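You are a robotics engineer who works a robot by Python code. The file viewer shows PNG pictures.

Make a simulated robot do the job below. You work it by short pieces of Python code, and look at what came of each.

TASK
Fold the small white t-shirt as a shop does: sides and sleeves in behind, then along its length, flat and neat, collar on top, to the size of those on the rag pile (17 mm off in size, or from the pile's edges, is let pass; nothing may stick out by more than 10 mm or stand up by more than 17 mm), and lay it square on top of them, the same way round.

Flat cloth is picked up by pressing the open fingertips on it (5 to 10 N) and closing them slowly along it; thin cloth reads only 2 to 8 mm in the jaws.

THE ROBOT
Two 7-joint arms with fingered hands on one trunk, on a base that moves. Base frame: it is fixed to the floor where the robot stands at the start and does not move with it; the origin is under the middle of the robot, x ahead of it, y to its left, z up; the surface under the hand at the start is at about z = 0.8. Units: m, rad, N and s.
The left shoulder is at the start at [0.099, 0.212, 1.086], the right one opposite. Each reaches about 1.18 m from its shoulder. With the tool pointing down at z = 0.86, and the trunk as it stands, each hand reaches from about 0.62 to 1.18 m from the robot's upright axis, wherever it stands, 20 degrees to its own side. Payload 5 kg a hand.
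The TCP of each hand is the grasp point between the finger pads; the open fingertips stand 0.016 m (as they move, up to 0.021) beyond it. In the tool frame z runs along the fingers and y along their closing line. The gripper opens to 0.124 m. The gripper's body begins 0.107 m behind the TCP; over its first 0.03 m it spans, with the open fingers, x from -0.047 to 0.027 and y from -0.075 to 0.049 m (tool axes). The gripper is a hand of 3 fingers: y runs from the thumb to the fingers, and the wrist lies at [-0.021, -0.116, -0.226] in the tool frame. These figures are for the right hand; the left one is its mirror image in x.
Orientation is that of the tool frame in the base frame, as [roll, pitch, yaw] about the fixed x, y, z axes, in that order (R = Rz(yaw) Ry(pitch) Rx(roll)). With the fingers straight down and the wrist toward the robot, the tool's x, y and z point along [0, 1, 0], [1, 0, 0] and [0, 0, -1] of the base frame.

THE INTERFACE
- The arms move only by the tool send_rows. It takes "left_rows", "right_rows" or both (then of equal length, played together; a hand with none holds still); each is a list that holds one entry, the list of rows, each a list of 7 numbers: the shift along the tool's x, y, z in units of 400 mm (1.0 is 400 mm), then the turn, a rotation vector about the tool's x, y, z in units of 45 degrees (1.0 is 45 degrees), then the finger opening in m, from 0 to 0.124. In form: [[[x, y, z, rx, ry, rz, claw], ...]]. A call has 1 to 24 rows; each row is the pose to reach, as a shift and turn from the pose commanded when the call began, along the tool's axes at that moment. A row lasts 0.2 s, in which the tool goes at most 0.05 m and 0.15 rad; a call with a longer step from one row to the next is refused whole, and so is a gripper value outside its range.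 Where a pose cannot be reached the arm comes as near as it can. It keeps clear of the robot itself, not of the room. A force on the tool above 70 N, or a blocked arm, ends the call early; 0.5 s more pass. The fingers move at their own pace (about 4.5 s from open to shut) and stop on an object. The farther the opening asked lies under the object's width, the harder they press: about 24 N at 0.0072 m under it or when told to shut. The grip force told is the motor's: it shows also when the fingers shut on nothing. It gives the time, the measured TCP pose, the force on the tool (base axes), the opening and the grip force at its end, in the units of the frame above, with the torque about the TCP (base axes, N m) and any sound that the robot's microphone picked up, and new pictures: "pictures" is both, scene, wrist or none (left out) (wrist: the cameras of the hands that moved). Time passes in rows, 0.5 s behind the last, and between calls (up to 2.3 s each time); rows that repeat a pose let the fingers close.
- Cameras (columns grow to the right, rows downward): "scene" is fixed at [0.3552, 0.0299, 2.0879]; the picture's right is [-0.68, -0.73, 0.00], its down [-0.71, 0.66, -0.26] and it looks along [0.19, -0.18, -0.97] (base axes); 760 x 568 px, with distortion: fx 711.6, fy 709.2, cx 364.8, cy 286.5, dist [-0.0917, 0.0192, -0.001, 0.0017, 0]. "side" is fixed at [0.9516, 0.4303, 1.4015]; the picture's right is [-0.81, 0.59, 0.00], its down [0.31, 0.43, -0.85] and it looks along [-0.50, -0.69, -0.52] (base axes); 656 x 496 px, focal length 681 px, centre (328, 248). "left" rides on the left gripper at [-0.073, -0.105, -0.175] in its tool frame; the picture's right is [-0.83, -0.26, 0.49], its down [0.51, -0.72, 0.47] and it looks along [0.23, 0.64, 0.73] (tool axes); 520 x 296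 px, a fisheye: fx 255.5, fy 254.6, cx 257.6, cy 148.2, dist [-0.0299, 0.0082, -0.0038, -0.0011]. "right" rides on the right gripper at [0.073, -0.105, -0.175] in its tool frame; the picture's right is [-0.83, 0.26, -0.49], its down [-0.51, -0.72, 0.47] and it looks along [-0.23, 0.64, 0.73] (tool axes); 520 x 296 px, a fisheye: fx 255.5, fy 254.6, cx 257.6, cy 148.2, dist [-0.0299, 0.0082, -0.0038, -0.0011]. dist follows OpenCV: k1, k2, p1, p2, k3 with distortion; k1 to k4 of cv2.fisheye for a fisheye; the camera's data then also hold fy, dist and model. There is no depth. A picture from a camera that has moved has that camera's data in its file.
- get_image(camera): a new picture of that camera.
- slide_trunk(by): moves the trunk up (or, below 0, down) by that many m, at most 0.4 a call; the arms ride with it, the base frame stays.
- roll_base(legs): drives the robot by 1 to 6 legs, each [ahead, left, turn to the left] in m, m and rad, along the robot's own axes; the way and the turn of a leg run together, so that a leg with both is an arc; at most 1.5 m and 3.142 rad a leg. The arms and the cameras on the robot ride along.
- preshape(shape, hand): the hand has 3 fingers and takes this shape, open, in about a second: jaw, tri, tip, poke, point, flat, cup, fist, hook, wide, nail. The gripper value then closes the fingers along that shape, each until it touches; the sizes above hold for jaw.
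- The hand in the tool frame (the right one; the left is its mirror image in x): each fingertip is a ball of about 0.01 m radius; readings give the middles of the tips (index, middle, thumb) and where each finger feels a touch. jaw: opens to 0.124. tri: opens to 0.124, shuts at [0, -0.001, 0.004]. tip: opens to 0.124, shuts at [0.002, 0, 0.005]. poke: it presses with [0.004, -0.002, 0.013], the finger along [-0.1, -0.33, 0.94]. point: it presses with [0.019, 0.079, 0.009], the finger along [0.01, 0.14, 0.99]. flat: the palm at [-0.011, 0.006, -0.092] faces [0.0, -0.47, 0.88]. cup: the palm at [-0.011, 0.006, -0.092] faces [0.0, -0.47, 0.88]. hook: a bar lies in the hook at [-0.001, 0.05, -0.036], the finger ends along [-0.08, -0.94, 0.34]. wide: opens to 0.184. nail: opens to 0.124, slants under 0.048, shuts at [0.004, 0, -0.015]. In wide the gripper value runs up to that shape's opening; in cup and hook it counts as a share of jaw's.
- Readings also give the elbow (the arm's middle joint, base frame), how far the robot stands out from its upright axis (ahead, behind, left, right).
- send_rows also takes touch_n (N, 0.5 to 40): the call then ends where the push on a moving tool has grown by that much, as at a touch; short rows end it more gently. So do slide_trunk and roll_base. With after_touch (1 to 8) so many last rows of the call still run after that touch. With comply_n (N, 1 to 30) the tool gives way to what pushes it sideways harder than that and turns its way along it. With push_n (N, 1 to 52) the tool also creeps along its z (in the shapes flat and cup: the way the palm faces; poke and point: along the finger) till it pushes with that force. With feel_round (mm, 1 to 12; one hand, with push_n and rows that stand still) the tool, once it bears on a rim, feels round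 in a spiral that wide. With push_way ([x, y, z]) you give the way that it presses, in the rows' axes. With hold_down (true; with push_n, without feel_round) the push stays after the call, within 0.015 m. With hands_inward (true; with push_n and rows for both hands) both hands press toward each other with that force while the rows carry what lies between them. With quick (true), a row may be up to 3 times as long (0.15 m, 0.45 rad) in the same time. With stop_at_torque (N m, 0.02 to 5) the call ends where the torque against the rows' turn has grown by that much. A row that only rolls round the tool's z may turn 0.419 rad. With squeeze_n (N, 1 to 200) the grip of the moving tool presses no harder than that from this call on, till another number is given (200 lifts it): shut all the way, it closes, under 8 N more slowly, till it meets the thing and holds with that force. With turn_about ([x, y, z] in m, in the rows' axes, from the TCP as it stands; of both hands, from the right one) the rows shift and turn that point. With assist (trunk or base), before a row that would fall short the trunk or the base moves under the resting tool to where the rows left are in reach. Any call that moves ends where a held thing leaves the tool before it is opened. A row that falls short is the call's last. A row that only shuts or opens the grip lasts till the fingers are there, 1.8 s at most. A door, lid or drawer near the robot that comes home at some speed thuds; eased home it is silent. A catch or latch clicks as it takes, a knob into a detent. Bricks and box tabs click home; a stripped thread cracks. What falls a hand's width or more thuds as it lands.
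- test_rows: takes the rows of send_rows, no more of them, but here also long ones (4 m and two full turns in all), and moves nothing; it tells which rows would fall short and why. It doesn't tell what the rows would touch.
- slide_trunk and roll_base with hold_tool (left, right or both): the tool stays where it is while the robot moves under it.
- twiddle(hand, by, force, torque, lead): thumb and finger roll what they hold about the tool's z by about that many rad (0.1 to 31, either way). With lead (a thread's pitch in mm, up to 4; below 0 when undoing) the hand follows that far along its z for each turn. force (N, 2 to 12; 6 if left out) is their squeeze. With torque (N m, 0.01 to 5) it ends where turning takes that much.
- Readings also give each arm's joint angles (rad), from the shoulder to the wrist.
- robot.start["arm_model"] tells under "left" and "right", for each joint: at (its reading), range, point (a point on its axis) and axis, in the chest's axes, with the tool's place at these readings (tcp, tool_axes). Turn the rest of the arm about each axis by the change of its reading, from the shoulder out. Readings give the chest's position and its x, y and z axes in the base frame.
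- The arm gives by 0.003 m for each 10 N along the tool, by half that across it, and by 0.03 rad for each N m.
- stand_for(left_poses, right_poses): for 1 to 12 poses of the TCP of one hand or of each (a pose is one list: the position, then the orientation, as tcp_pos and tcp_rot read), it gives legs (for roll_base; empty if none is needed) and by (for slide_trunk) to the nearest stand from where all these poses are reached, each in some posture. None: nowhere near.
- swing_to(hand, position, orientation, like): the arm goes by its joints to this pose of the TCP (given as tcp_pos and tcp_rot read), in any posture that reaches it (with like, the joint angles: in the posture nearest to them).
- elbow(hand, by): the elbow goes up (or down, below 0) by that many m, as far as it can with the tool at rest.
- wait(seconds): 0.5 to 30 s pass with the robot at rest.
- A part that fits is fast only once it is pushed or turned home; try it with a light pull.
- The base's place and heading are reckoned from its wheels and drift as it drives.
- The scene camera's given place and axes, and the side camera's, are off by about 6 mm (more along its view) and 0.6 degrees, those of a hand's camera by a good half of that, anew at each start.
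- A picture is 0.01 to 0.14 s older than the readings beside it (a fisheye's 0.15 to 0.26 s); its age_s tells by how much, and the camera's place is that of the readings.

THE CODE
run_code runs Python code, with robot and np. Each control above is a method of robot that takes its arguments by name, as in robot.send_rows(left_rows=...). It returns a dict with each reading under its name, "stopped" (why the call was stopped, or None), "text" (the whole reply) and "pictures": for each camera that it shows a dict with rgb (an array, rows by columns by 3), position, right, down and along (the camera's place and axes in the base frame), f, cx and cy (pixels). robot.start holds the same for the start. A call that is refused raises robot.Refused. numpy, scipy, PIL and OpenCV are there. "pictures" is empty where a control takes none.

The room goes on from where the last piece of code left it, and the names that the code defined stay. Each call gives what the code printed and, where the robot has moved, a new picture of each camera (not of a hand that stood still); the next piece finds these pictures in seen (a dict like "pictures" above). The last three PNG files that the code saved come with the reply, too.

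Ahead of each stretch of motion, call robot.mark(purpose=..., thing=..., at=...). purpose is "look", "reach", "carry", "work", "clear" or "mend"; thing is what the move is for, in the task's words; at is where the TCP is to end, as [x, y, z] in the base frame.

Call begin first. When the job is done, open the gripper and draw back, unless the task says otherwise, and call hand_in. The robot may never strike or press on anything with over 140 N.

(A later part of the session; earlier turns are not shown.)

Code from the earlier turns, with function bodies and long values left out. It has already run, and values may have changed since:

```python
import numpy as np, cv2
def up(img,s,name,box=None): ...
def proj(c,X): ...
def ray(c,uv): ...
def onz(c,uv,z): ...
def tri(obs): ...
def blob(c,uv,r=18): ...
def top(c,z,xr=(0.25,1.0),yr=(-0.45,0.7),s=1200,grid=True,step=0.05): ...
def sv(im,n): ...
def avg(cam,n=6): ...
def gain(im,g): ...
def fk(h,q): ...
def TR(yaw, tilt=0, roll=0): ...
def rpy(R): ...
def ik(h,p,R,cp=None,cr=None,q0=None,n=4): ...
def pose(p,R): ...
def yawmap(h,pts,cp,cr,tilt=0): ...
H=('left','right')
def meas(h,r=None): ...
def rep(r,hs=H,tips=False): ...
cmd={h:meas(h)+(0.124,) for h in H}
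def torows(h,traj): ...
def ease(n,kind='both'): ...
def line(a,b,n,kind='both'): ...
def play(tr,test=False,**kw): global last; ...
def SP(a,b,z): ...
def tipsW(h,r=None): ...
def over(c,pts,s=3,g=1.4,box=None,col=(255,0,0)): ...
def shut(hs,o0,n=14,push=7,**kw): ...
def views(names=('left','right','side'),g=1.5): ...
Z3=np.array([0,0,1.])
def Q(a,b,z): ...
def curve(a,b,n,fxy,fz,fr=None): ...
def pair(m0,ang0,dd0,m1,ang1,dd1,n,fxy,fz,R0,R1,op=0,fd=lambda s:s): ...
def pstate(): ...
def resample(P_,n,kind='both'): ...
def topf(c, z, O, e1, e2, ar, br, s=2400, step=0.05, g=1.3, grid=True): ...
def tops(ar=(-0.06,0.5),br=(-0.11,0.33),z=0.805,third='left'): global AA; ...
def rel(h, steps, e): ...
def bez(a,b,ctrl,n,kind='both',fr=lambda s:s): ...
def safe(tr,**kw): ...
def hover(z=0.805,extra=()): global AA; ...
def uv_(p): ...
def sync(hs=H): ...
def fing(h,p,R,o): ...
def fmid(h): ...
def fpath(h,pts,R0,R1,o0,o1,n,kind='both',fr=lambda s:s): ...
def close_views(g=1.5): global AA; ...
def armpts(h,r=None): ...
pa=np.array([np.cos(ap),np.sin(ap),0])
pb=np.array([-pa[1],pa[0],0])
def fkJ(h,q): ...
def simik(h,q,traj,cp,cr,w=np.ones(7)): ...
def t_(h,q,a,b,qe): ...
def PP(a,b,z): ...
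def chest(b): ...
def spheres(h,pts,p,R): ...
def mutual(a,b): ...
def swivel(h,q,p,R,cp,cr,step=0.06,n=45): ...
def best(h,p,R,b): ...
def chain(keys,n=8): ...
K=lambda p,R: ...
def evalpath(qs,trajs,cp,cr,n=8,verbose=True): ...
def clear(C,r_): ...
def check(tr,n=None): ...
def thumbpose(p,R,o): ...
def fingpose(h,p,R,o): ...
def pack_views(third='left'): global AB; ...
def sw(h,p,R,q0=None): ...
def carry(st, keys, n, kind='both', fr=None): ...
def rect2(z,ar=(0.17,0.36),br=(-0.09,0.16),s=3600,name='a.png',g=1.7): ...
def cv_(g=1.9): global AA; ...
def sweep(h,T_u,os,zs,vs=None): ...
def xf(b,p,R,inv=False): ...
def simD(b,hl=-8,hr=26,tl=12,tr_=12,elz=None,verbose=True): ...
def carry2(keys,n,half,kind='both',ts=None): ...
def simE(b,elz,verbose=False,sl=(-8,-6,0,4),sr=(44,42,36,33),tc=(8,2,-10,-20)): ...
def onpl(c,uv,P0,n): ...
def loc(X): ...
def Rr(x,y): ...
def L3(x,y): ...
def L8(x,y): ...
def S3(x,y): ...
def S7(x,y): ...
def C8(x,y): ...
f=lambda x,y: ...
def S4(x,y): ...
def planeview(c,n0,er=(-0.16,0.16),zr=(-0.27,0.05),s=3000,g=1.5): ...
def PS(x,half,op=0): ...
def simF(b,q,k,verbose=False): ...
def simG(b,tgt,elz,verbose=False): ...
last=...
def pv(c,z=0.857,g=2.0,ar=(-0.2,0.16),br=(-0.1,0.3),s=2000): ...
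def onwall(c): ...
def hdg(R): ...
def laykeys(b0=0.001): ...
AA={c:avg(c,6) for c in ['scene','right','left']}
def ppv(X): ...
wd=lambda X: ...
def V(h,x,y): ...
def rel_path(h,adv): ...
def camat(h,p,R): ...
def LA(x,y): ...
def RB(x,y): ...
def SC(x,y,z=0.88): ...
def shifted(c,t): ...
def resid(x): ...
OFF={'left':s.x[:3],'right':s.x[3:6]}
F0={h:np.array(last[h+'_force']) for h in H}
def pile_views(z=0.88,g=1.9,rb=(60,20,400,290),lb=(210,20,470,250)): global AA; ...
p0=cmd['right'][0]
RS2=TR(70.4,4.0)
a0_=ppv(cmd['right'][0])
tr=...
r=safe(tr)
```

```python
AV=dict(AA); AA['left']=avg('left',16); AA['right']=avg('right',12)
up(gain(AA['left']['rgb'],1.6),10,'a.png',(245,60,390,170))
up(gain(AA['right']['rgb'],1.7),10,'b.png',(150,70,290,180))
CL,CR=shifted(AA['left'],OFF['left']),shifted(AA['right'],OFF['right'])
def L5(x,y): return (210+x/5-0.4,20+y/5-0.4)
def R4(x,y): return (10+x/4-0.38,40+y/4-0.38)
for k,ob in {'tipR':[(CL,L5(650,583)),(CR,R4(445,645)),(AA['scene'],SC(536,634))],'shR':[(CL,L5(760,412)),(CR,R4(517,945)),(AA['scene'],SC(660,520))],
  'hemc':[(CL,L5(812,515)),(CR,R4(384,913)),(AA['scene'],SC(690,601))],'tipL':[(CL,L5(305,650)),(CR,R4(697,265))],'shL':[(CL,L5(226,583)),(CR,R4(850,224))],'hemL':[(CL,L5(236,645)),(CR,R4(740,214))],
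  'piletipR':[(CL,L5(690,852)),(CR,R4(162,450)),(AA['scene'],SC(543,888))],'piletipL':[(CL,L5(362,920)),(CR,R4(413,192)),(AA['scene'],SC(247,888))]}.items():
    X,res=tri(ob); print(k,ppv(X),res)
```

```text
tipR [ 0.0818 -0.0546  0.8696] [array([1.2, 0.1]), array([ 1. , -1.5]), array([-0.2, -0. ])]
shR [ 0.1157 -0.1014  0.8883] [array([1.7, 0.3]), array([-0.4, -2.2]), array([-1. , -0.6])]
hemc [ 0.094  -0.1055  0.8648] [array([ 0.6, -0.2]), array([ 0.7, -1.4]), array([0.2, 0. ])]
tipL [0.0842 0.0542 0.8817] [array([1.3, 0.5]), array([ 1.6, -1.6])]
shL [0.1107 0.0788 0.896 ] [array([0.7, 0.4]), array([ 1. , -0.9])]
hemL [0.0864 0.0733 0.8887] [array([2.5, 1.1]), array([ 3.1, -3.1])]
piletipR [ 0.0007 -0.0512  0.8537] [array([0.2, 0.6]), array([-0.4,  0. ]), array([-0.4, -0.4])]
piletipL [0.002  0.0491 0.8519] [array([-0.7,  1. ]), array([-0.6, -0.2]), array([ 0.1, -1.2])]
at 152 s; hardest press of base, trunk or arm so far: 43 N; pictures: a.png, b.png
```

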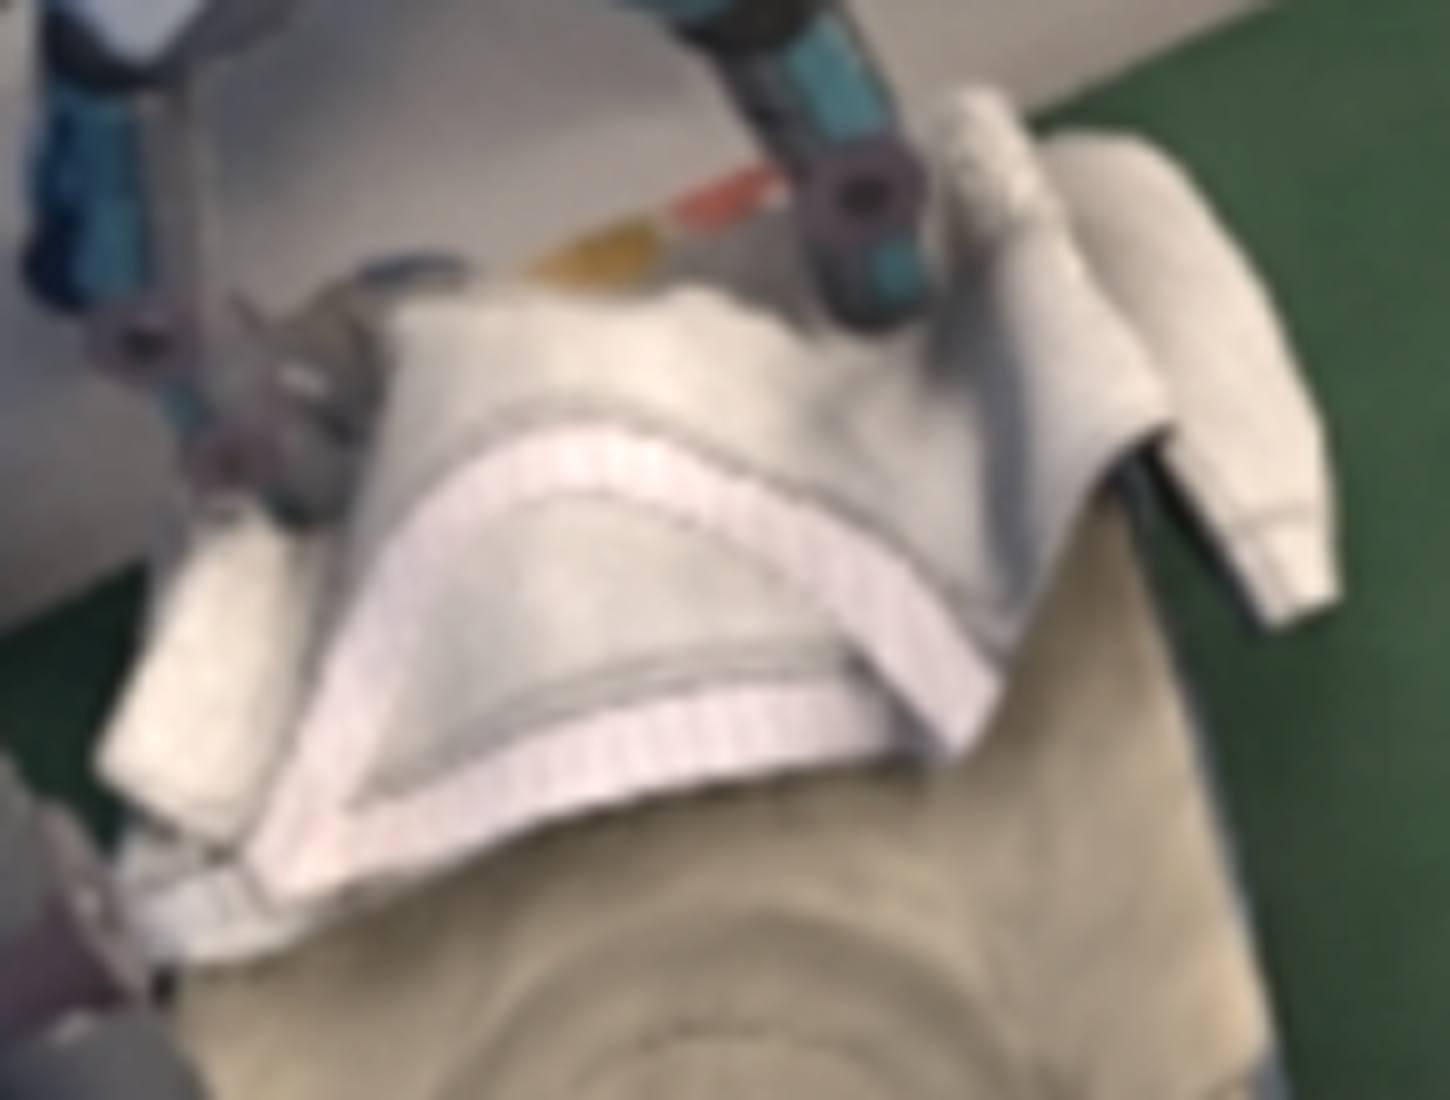

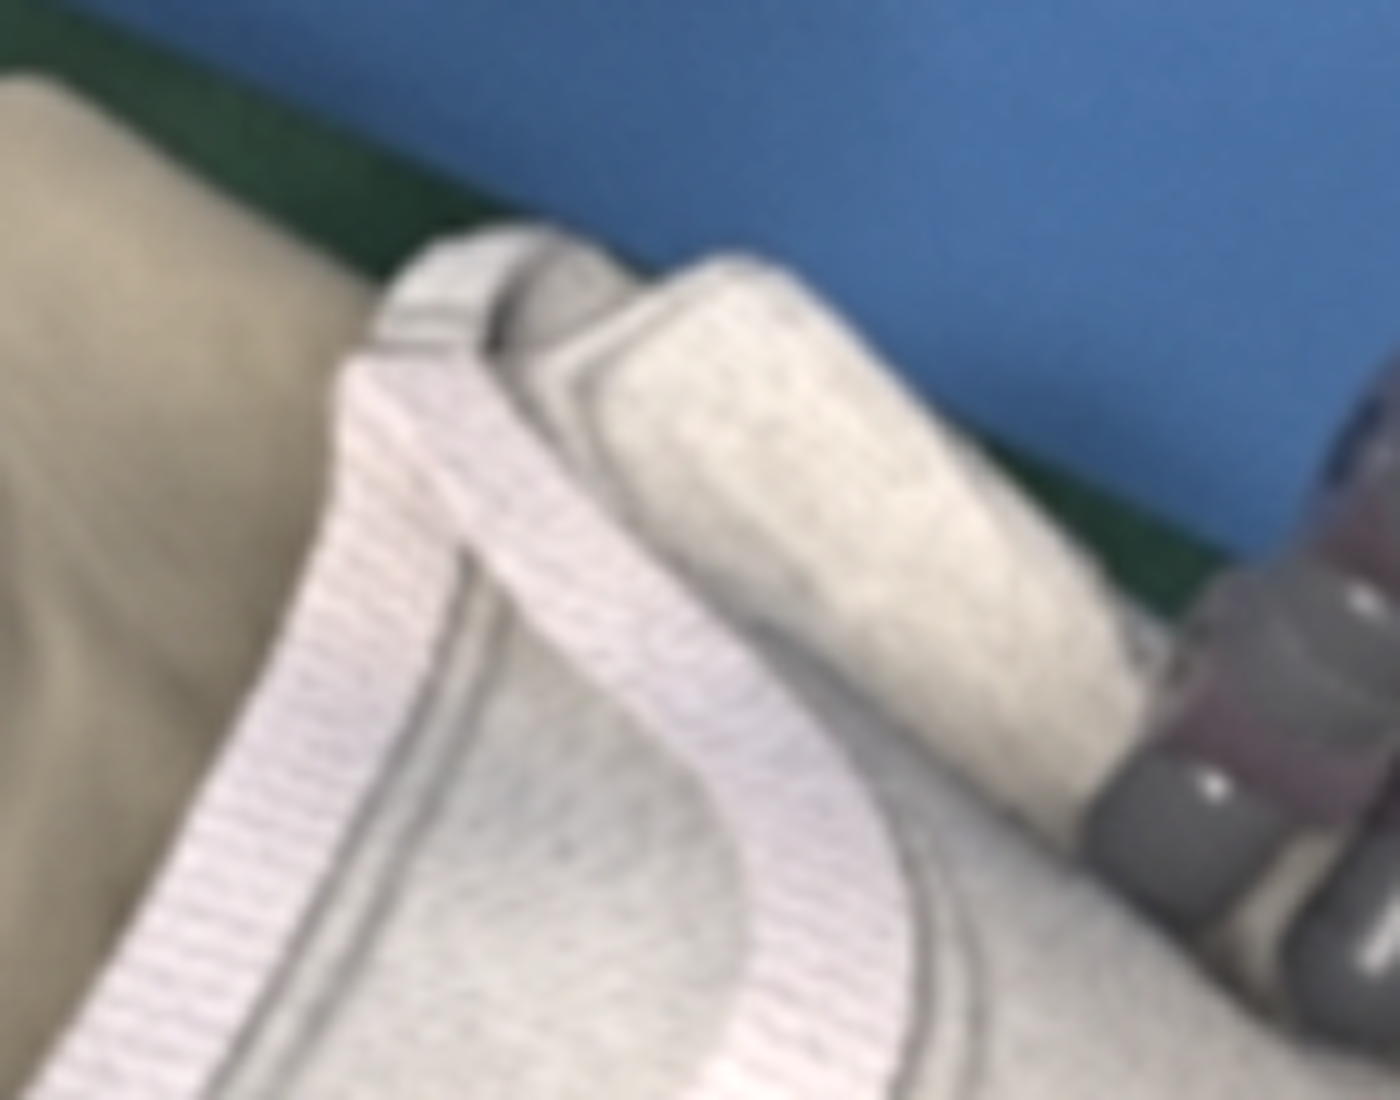

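```python
cp=np.array(last['chest position']); cr=np.array(last['chest axes']).T
for hd,tl in [(-20,45),(-10,45),(-10,38),(0,40)]:
    pre=(PP(0.035,-0.125,0.885),TR(hd,tl),0.05)
    tr={'left':bez(cmd['left'],pre,[PP(-0.03,-0.09,0.96)],10)+line(pre,(PP(0.095,-0.12,0.865),pre[1],0.03),4)+line((PP(0.06,-0.11,0.89),pre[1],0),(PP(0.06,-0.03,0.885),pre[1],0),4)}
    print(hd,tl); check(tr,5)
```

```text
-20 45
   Lpanel Lwall Ltab Rwall Rtab mutual mgL mgR errL errR
0 [ 0.084  0.339  0.118  0.085  0.183  0.109  0.409  0.81  -0.002 -0.   ] [0.15 0.43 0.86] [ 0.71 -0.17  1.22]
1 [ 0.147  0.303  0.042  0.085  0.183  0.1    0.44   0.81  -0.001 -0.   ] [0.12 0.42 0.86] [ 0.71 -0.17  1.22]
2 [ 0.131  0.243  0.013  0.085  0.183  0.077  0.635  0.81  -0.001 -0.   ] [0.15 0.43 0.87] [ 0.71 -0.17  1.22]
3 [ 0.074  0.262  0.04   0.085  0.183  0.097  0.737  0.81  -0.002 -0.   ] [0.16 0.48 0.9 ] [ 0.71 -0.17  1.22]
-10 45
   Lpanel Lwall Ltab Rwall Rtab mutual mgL mgR errL errR
0 [ 0.085  0.339  0.116  0.085  0.183  0.11   0.388  0.81  -0.002 -0.   ] [0.15 0.42 0.86] [ 0.71 -0.17  1.22]
1 [ 0.169  0.304  0.037  0.085  0.183  0.1    0.404  0.81  -0.002 -0.   ] [0.11 0.37 0.83] [ 0.71 -0.17  1.22]
2 [ 0.176  0.244  0.004  0.085  0.183  0.077  0.575  0.81  -0.001 -0.   ] [0.14 0.39 0.85] [ 0.71 -0.17  1.22]
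3 [ 0.114  0.262  0.031  0.085  0.183  0.093  0.667  0.81  -0.002 -0.   ] [0.15 0.45 0.87] [ 0.71 -0.17  1.22]
-10 38
   Lpanel Lwall Ltab Rwall Rtab mutual mgL mgR errL errR
0 [ 0.085  0.337  0.123  0.085  0.183  0.108  0.395  0.81  -0.002 -0.   ] [0.16 0.42 0.87] [ 0.71 -0.17  1.22]
1 [ 0.164  0.298  0.045  0.085  0.183  0.095  0.41   0.81  -0.002 -0.   ] [0.13 0.37 0.84] [ 0.71 -0.17  1.22]
2 [ 0.175  0.238  0.022  0.085  0.183  0.065  0.556  0.81  -0.001 -0.   ] [0.16 0.39 0.85] [ 0.71 -0.17  1.22]
3 [ 0.117  0.257  0.045  0.085  0.183  0.082  0.65   0.81  -0.001 -0.   ] [0.17 0.43 0.87] [ 0.71 -0.17  1.22]
0 40
   Lpanel Lwall Ltab Rwall Rtab mutual mgL mgR errL errR
0 [ 0.087  0.338  0.119  0.085  0.183  0.108  0.369  0.81  -0.002 -0.   ] [0.16 0.41 0.86] [ 0.71 -0.17  1.22]
1 [ 0.186  0.3    0.036  0.085  0.183  0.097  0.381  0.81  -0.002 -0.   ] [0.12 0.32 0.82] [ 0.71 -0.17  1.22]
2 [ 0.22   0.24   0.011  0.085  0.183  0.068  0.523  0.81  -0.001 -0.   ] [0.15 0.34 0.83] [ 0.71 -0.17  1.22]
3 [ 0.16   0.259  0.032  0.085  0.183  0.081  0.606  0.81  -0.002 -0.   ] [0.16 0.39 0.85] [ 0.71 -0.17  1.22]
at 152 s; hardest press of base, trunk or arm so far: 43 N; pictures: none, as the robot has not moved
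```

```python
RL_=TR(-14,38)
pre=(PP(0.03,-0.115,0.895),RL_,0.05)
tr={'left':bez(cmd['left'],pre,[PP(-0.03,-0.085,0.965)],9)}
m_=check(tr,3); assert m_[2]>0.035
robot.mark(purpose='mend',thing='small white t-shirt',at=[float(x) for x in pre[0]])
r=safe(tr); rep(r,tips=True); print(r['left_elbow'],[ppv(t) for t in tipsW('left')])
AA={c:avg(c,12) for c in ['scene','right','left']}
up(gain(AA['left']['rgb'],1.8),3,'a.png'); up(gain(AA['left']['rgb'],1.8),8,'b.png',(200,90,380,240)); up(gain(AA['right']['rgb'],1.9),3,'c.png')
```

```text
Lpanel Lwall Ltab Rwall Rtab mutual mgL mgR errL errR
0 [ 0.085  0.348  0.137  0.085  0.183  0.128  0.413  0.81  -0.001 -0.   ] [0.19 0.45 0.89] [ 0.71 -0.17  1.22]
1 [ 0.13   0.324  0.098  0.085  0.183  0.097  0.408  0.81  -0.    -0.   ] [0.15 0.41 0.86] [ 0.71 -0.17  1.22]
2 [ 0.166  0.301  0.054  0.085  0.183  0.095  0.47   0.81  -0.    -0.   ] [0.13 0.39 0.85] [ 0.71 -0.17  1.22]
t 154.1 stopped None
  left [0.762  0.2841 0.8949] yaw -14.3 z [ 0.598 -0.146 -0.788] F [0.0, 0.8, 1.1] op 0.0481 gf 0.0 [[-0.0086, 0.0332, 0.0051], [0.0152, 0.0341, 0.0051], [0.0005, -0.0371, 0.0052]]
  right [0.9481 0.335  0.8915] yaw 69.9 z [ 0.027  0.064 -0.998] F [-0.7, -0.1, 1.2] op 0.0861 gf 0.6 [[0.0087, 0.0518, 0.0053], [-0.0162, 0.0522, 0.0045], [0.0007, -0.0548, 0.005]]
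   {"left joints allow a turn about the tool's z of": [4.887, -2.618], 'hardest press of base, trunk or arm so far': '43 N'}
[0.1302, 0.3939, 0.847] [array([ 0.0601, -0.1202,  0.9113]), array([ 0.0585, -0.0965,  0.912 ]), array([ 0.0042, -0.1163,  0.868 ])]
at 154 s; hardest press of base, trunk or arm so far: 43 N; pictures: scene, left, side, a.png, b.png, c.png
```

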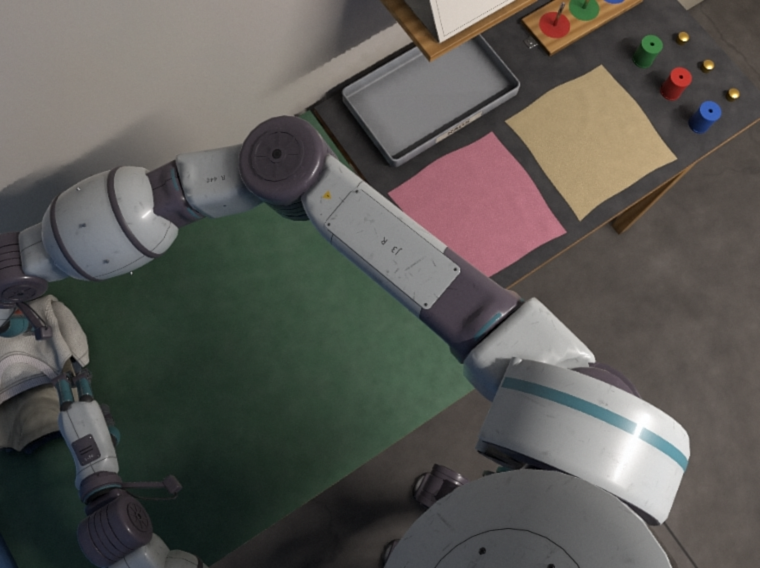

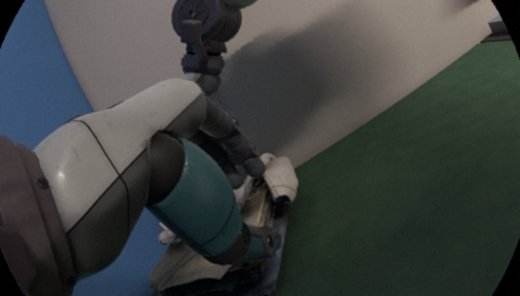

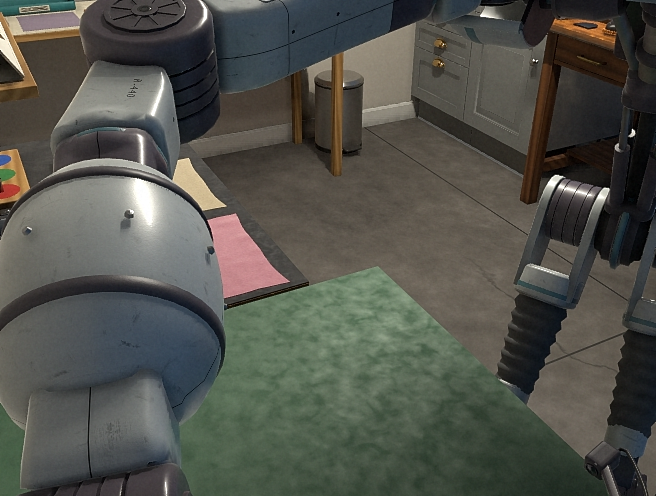

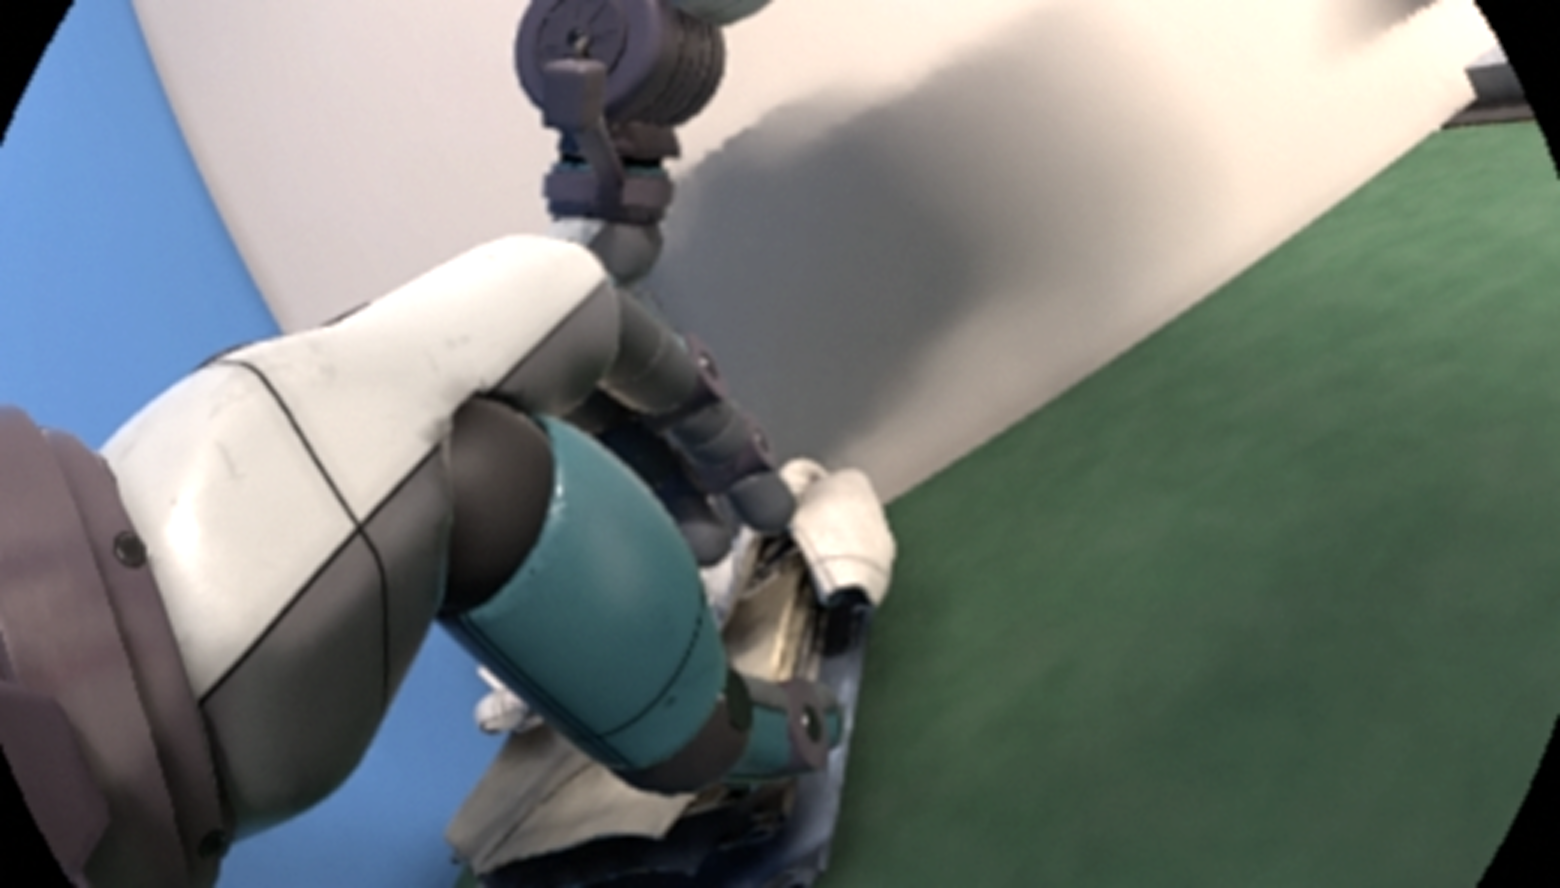

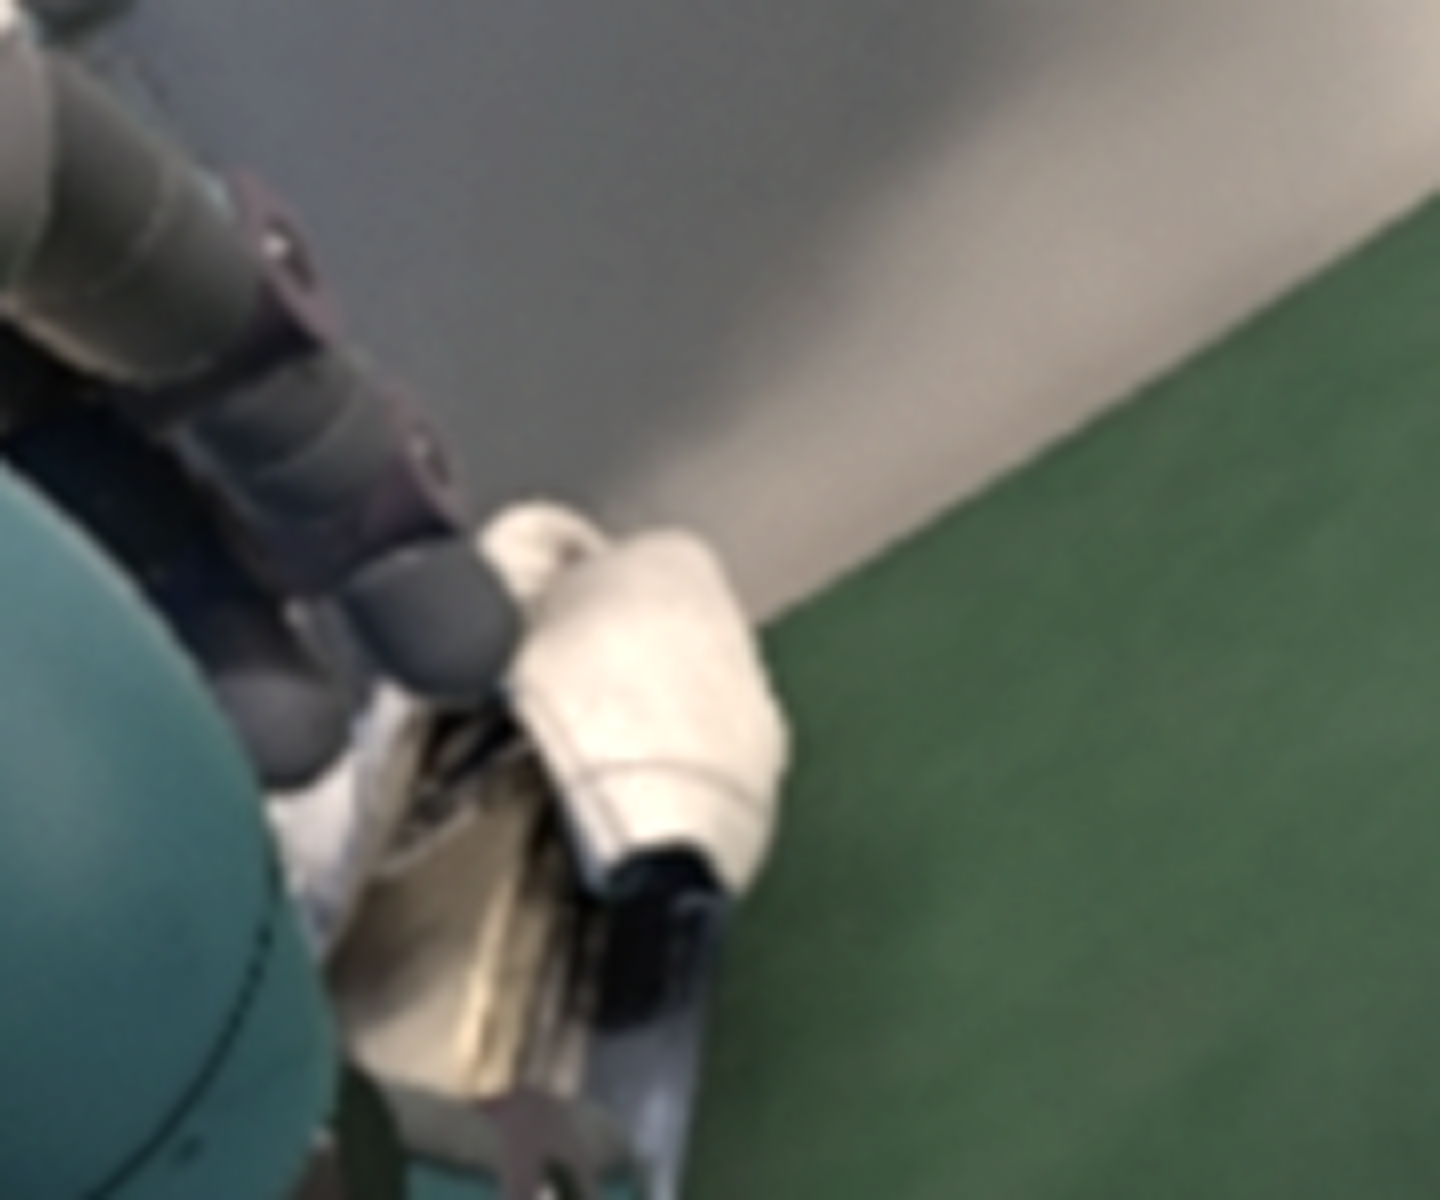

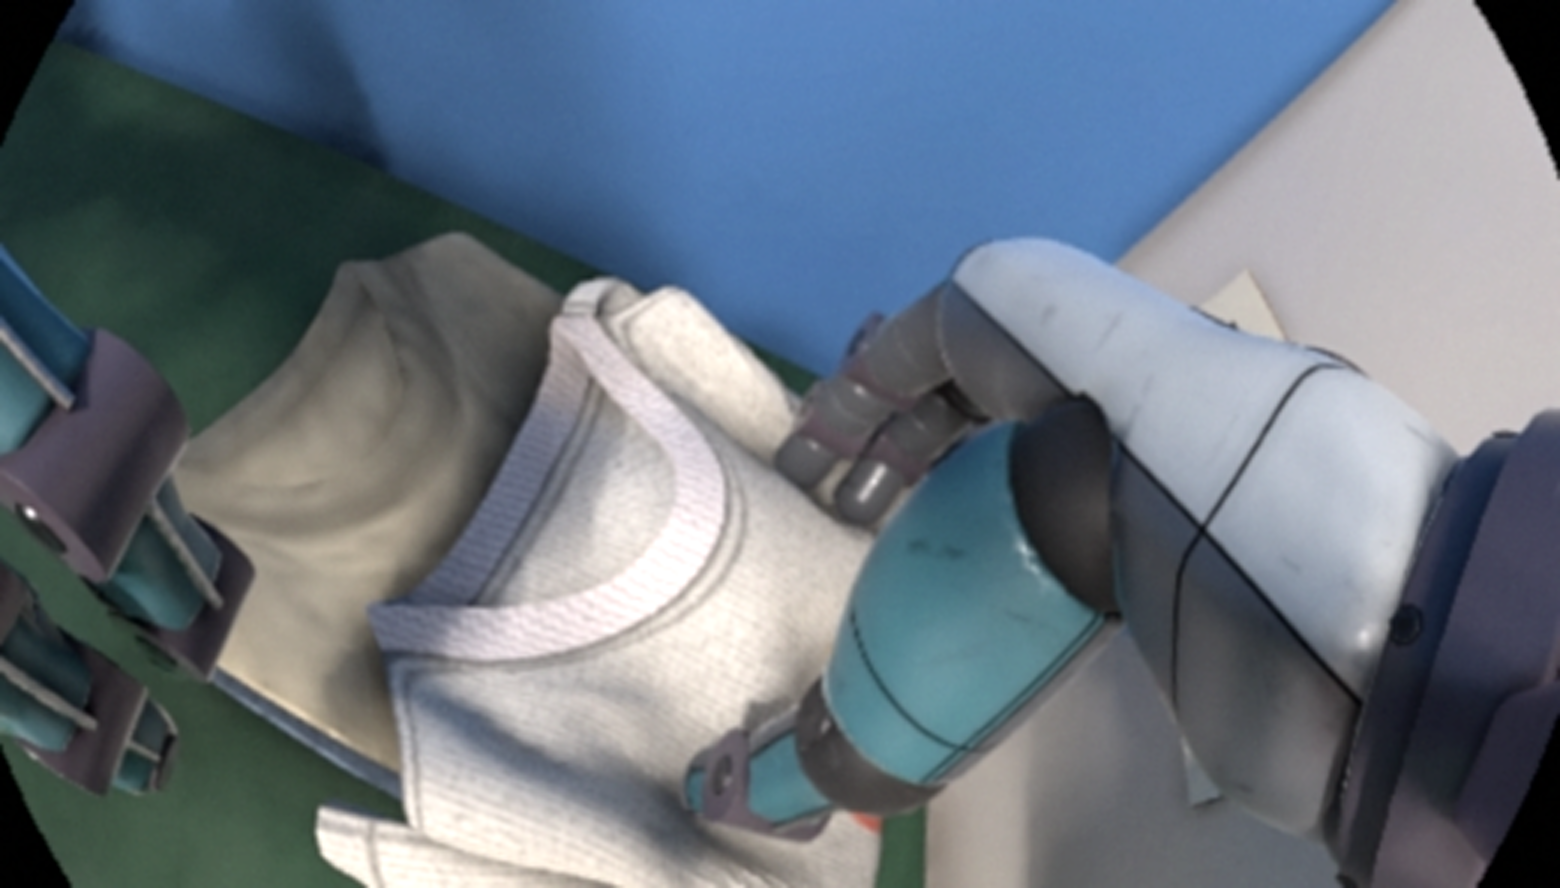

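```python
def L8(x,y): return (200+x/8-0.44,90+y/8-0.44)
CL=shifted(AA['left'],OFF['left']); CR=shifted(AA['right'],OFF['right']); CL0=shifted(AV['left'],OFF['left']); SV=AV['scene']
def R3(x,y): return (x/3-.33,y/3-.33)
for k,ob in {'corner':[(CL,L8(592,885)),(CR,R3(319,807)),(SV,SC(690,601)),(CL0,L5(812,515))],'stitch':[(CL,L8(560,782)),(CR,R3(372,822)),(SV,SC(672,556))],
   'archtop':[(CL,L8(675,842)),(CR,R3(317,838))],'outer':[(CL,L8(738,895)),(CL0,L5(845,497))],'tipR':[(CL,L8(322,945)),(CR,R3(368,607)),(SV,SC(536,634))],'pileTipR':[(CL,R3(663,838)),(SV,SC(543,888))]}.items():
    X,res=tri(ob); print(k,ppv(X),res)
print('hem line',[ppv(onz(CL,L8(*uv),0.86)) for uv in [(370,880),(440,840),(480,790),(530,740)]])
print('pile edge',[ppv(onz(CL,L8(*uv),0.853)) for uv in [(470,1080),(500,930),(530,780)]])
print(ppv(CL['position']))
up(np.clip(255*(AA['left']['rgb']/255.)**0.55*1.15,0,255).astype(np.uint8),14,'a.png',(225,140,310,225))
```

```text
corner [ 0.0946 -0.1055  0.8629] [array([-0.4, -0.5]), array([ 1.2, -1.7]), array([ 0.5, -0.1]), array([0.7, 0.3])]
stitch [ 0.1071 -0.104   0.8734] [array([-1.1,  0.4]), array([ 0.1, -1. ]), array([ 1. , -0.7])]
archtop [ 0.0975 -0.116   0.8611] [array([-1.4,  0.9]), array([-0.2,  2.4])]
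outer [ 0.1178 -0.1151  0.8408] [array([ 0.5, -1. ]), array([-0.4,  0.7])]
tipR [ 0.0839 -0.0621  0.8761] [array([-7.1,  3.5]), array([-2.3,  3.8]), array([ 1.9, -3.2])]
pileTipR [ 0.0019 -0.0533  0.8519] [array([-2.5,  1.7]), array([ 0.9, -1.5])]
hem line [array([ 0.1413, -0.0534,  0.86  ]), array([ 0.1434, -0.0673,  0.86  ]), array([ 0.1563, -0.0726,  0.86  ]), array([ 0.1673, -0.0809,  0.86  ])]
pile edge [array([ 0.0741, -0.0833,  0.853 ]), array([ 0.1153, -0.0801,  0.853 ]), array([ 0.1685, -0.0761,  0.853 ])]
[-0.1442 -0.2073  0.9675]
at 154 s; hardest press of base, trunk or arm so far: 43 N; pictures: a.png
```

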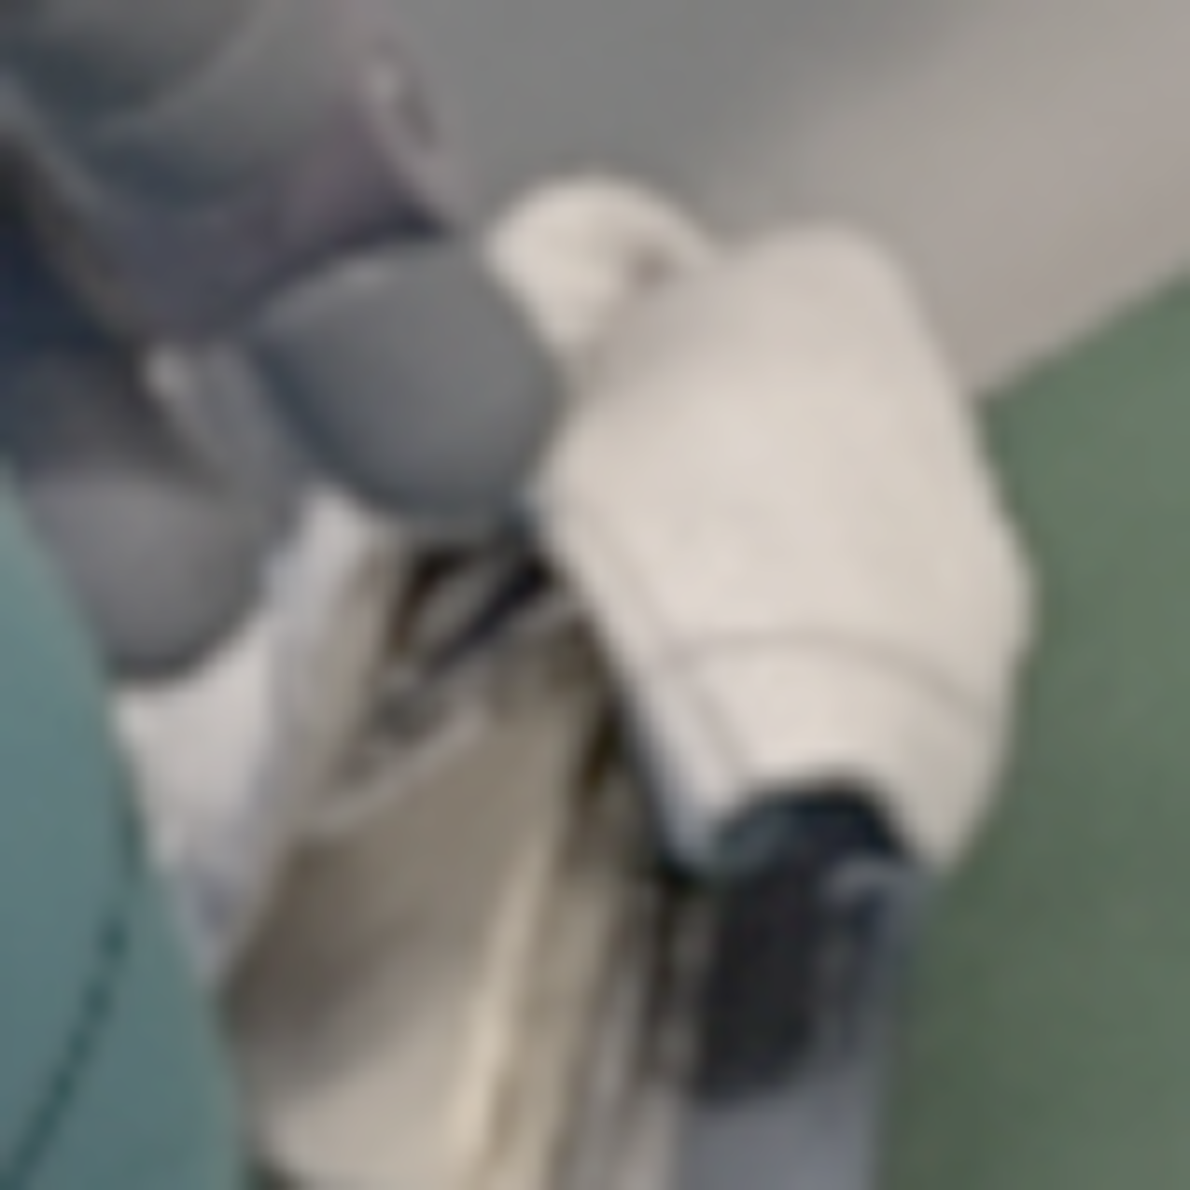

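```python
AA={c:avg(c,8) for c in ['scene','right','left']}
up(gain(AA['left']['rgb'],1.9),3,'a.png')
up(gain(AA['right']['rgb'],1.9),3,'b.png')
sv(pv(AA['scene'],0.87,g=1.4,ar=(-0.12,0.2),br=(-0.07,0.33),s=3000),'c.png')
for h in H: print(h,[ppv(x) for x in tipsW(h)])
```

```text
left [array([ 0.0601, -0.1202,  0.9113]), array([ 0.0585, -0.0965,  0.912 ]), array([ 0.0042, -0.1163,  0.868 ])]
right [array([0.1802, 0.0481, 0.8898]), array([0.2051, 0.0482, 0.8907]), array([ 0.1872, -0.0584,  0.8827])]
at 154 s; hardest press of base, trunk or arm so far: 43 N; pictures: a.png, b.png, c.png
```

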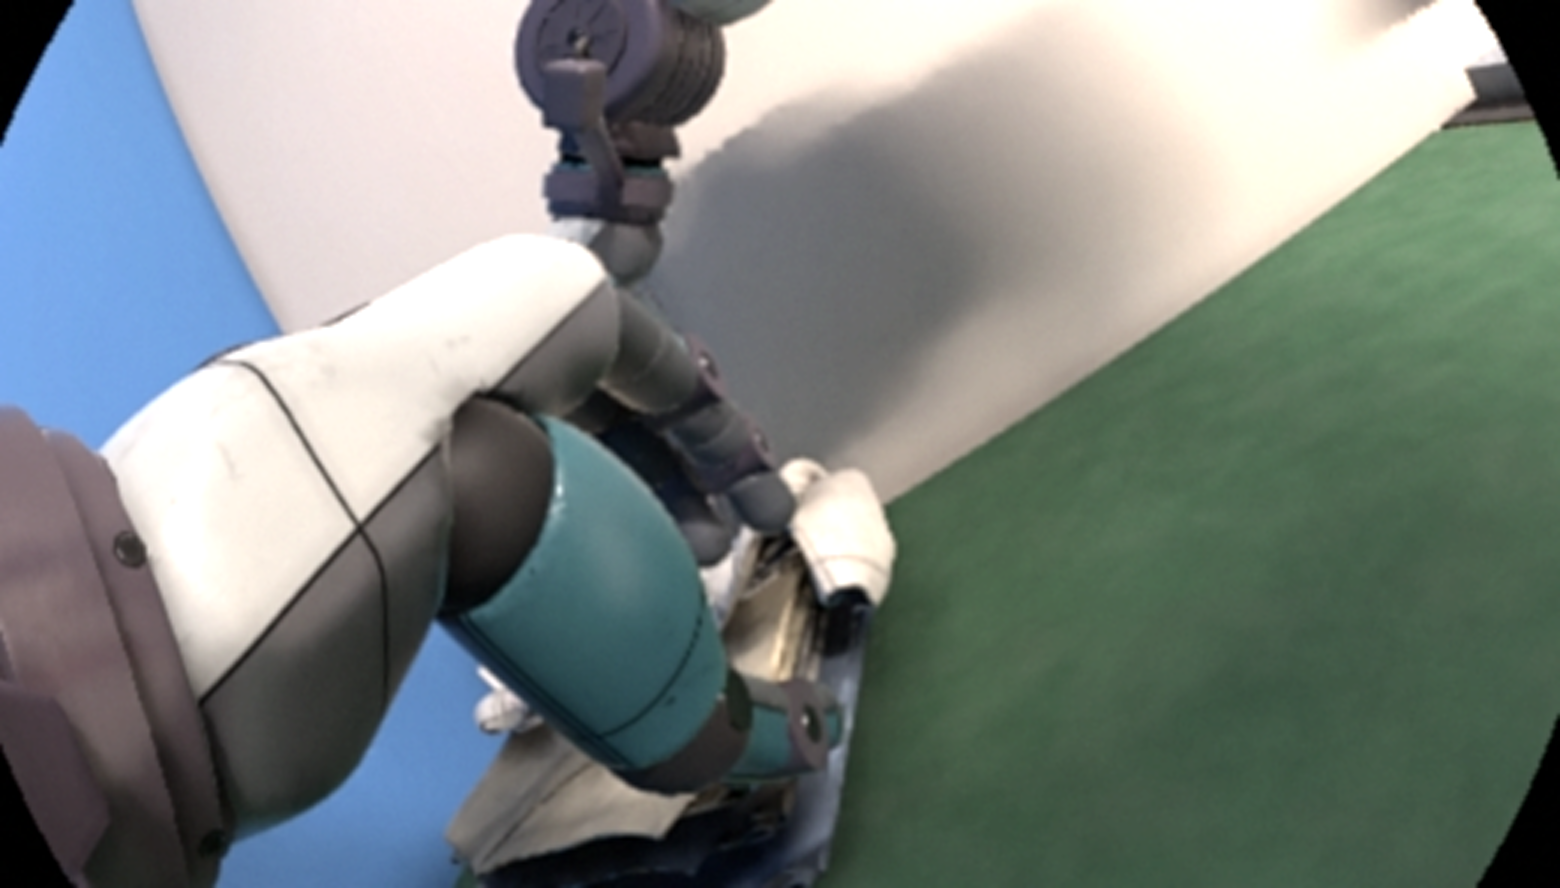

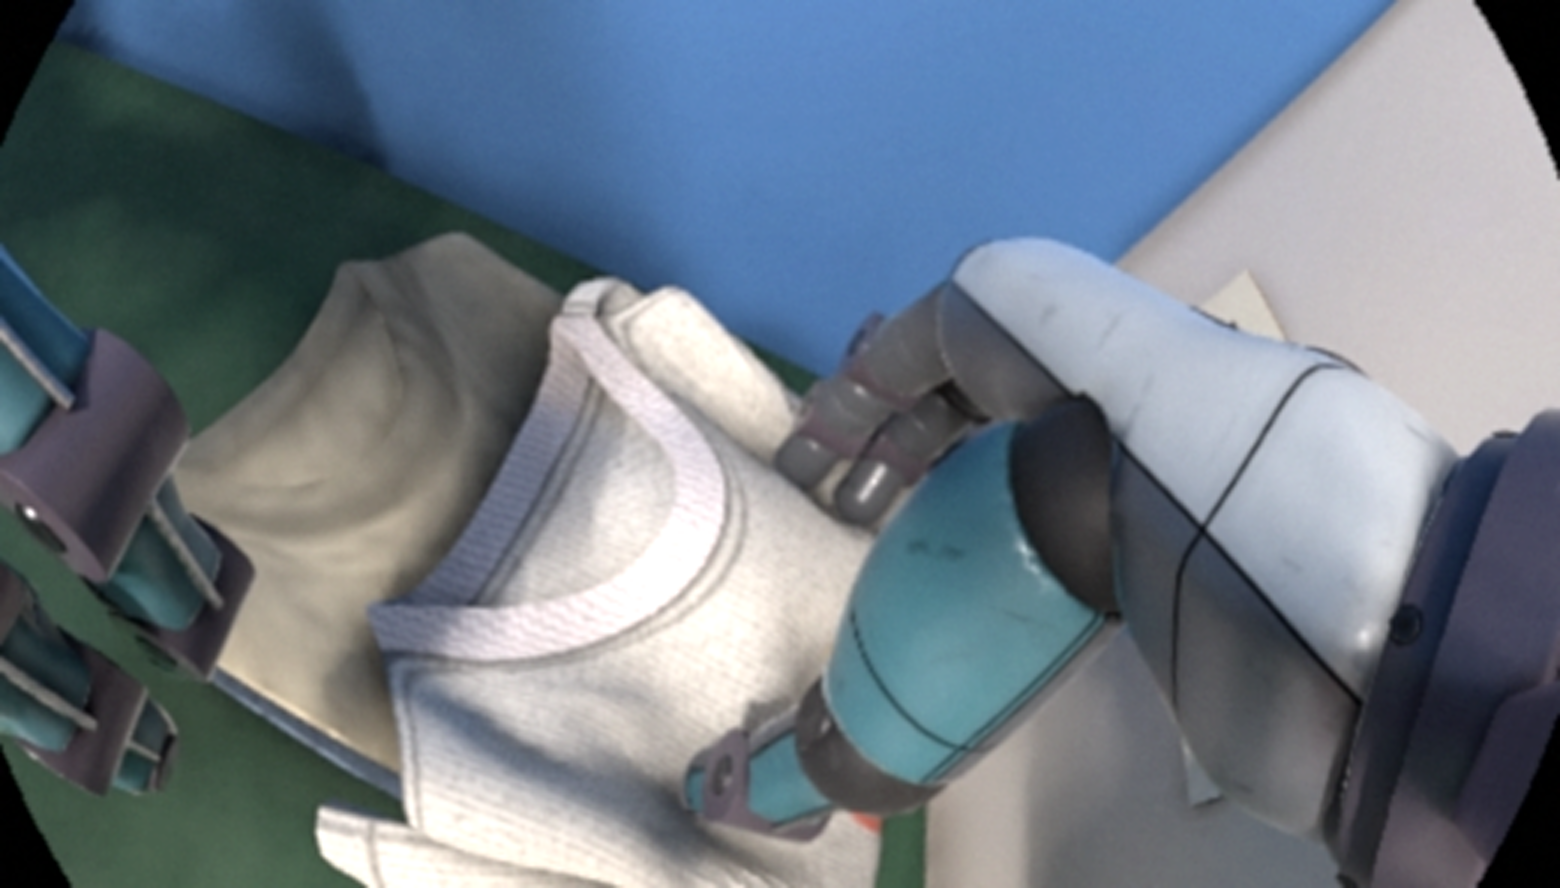

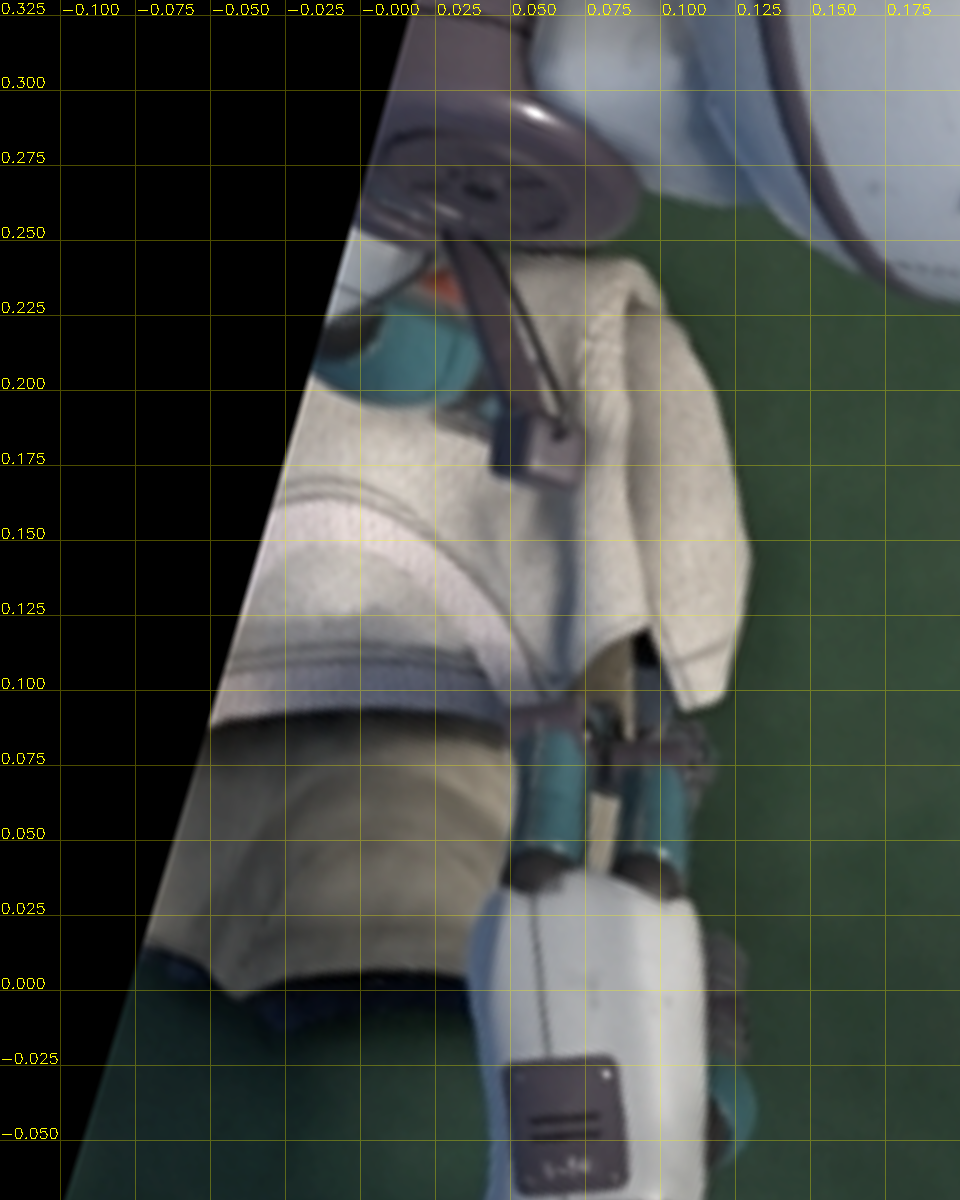

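```python
Rl=TR(-14,38)
def toldL(a,b,z): return PP(a-0.008,b+0.0015,z)
def toldR(a,b,z): return PP(a+0.0075,b+0.002,z)
p1=thumbpose(toldL(0.075,-0.113,0.846),Rl,0.045)
p2=thumbpose(toldL(0.099,-0.113,0.846),Rl,0.040)
p3=thumbpose(toldL(0.104,-0.113,0.856),Rl,0.03)
p4=thumbpose(toldL(0.104,-0.113,0.857),Rl,0.0)
p5=(p4[0]-0.07*pa+0.02*Z3,Rl,0.0)
p6=(p5[0]+0.09*pb+0.005*Z3,Rl,0.0)
tr=line(cmd['left'],p1,5)+line(p1,p2,3)+line(p2,p3,3)+line(p3,p4,3)+line(p4,p5,5)+line(p5,p6,5)
print(check({'left':tr},4))
print(last['left_joint angles'], last['left_elbow'] if 'left_elbow' in last else [k for k in last])
up(gain(AA['left']['rgb'],1.7),9,'a.png',(220,135,320,260))
```

```text
Lpanel Lwall Ltab Rwall Rtab mutual mgL mgR errL errR
0 [ 0.175  0.25   0.03   0.085  0.183  0.069  0.562  0.81  -0.001 -0.   ] [0.17 0.38 0.85] [ 0.71 -0.16  1.22]
1 [ 0.182  0.219  0.027  0.085  0.183  0.055  0.649  0.81  -0.    -0.   ] [0.2  0.37 0.85] [ 0.71 -0.16  1.22]
2 [ 0.187  0.218  0.029  0.085  0.183  0.048  0.645  0.81  -0.    -0.   ] [0.2  0.37 0.85] [ 0.71 -0.16  1.22]
3 [ 0.181  0.226  0.026  0.085  0.183  0.058  0.657  0.81  -0.001 -0.   ] [0.17 0.38 0.85] [ 0.71 -0.16  1.22]
4 [ 0.158  0.273  0.036  0.085  0.183  0.082  0.56   0.81  -0.001 -0.   ] [0.13 0.41 0.85] [ 0.71 -0.16  1.22]
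5 [ 0.09   0.283  0.053  0.085  0.183  0.104  0.609  0.81  -0.002 -0.   ] [0.15 0.46 0.88] [ 0.71 -0.16  1.22]
[ 0.0901  0.218   0.0258  0.0852  0.1831  0.0484  0.5598  0.8096 -0.0017
 -0.0003]
[0.586, 0.351, -0.353, 1.976, 0.623, -0.703, -0.183] [0.1302, 0.3939, 0.847]
at 154 s; hardest press of base, trunk or arm so far: 43 N; pictures: a.png
```

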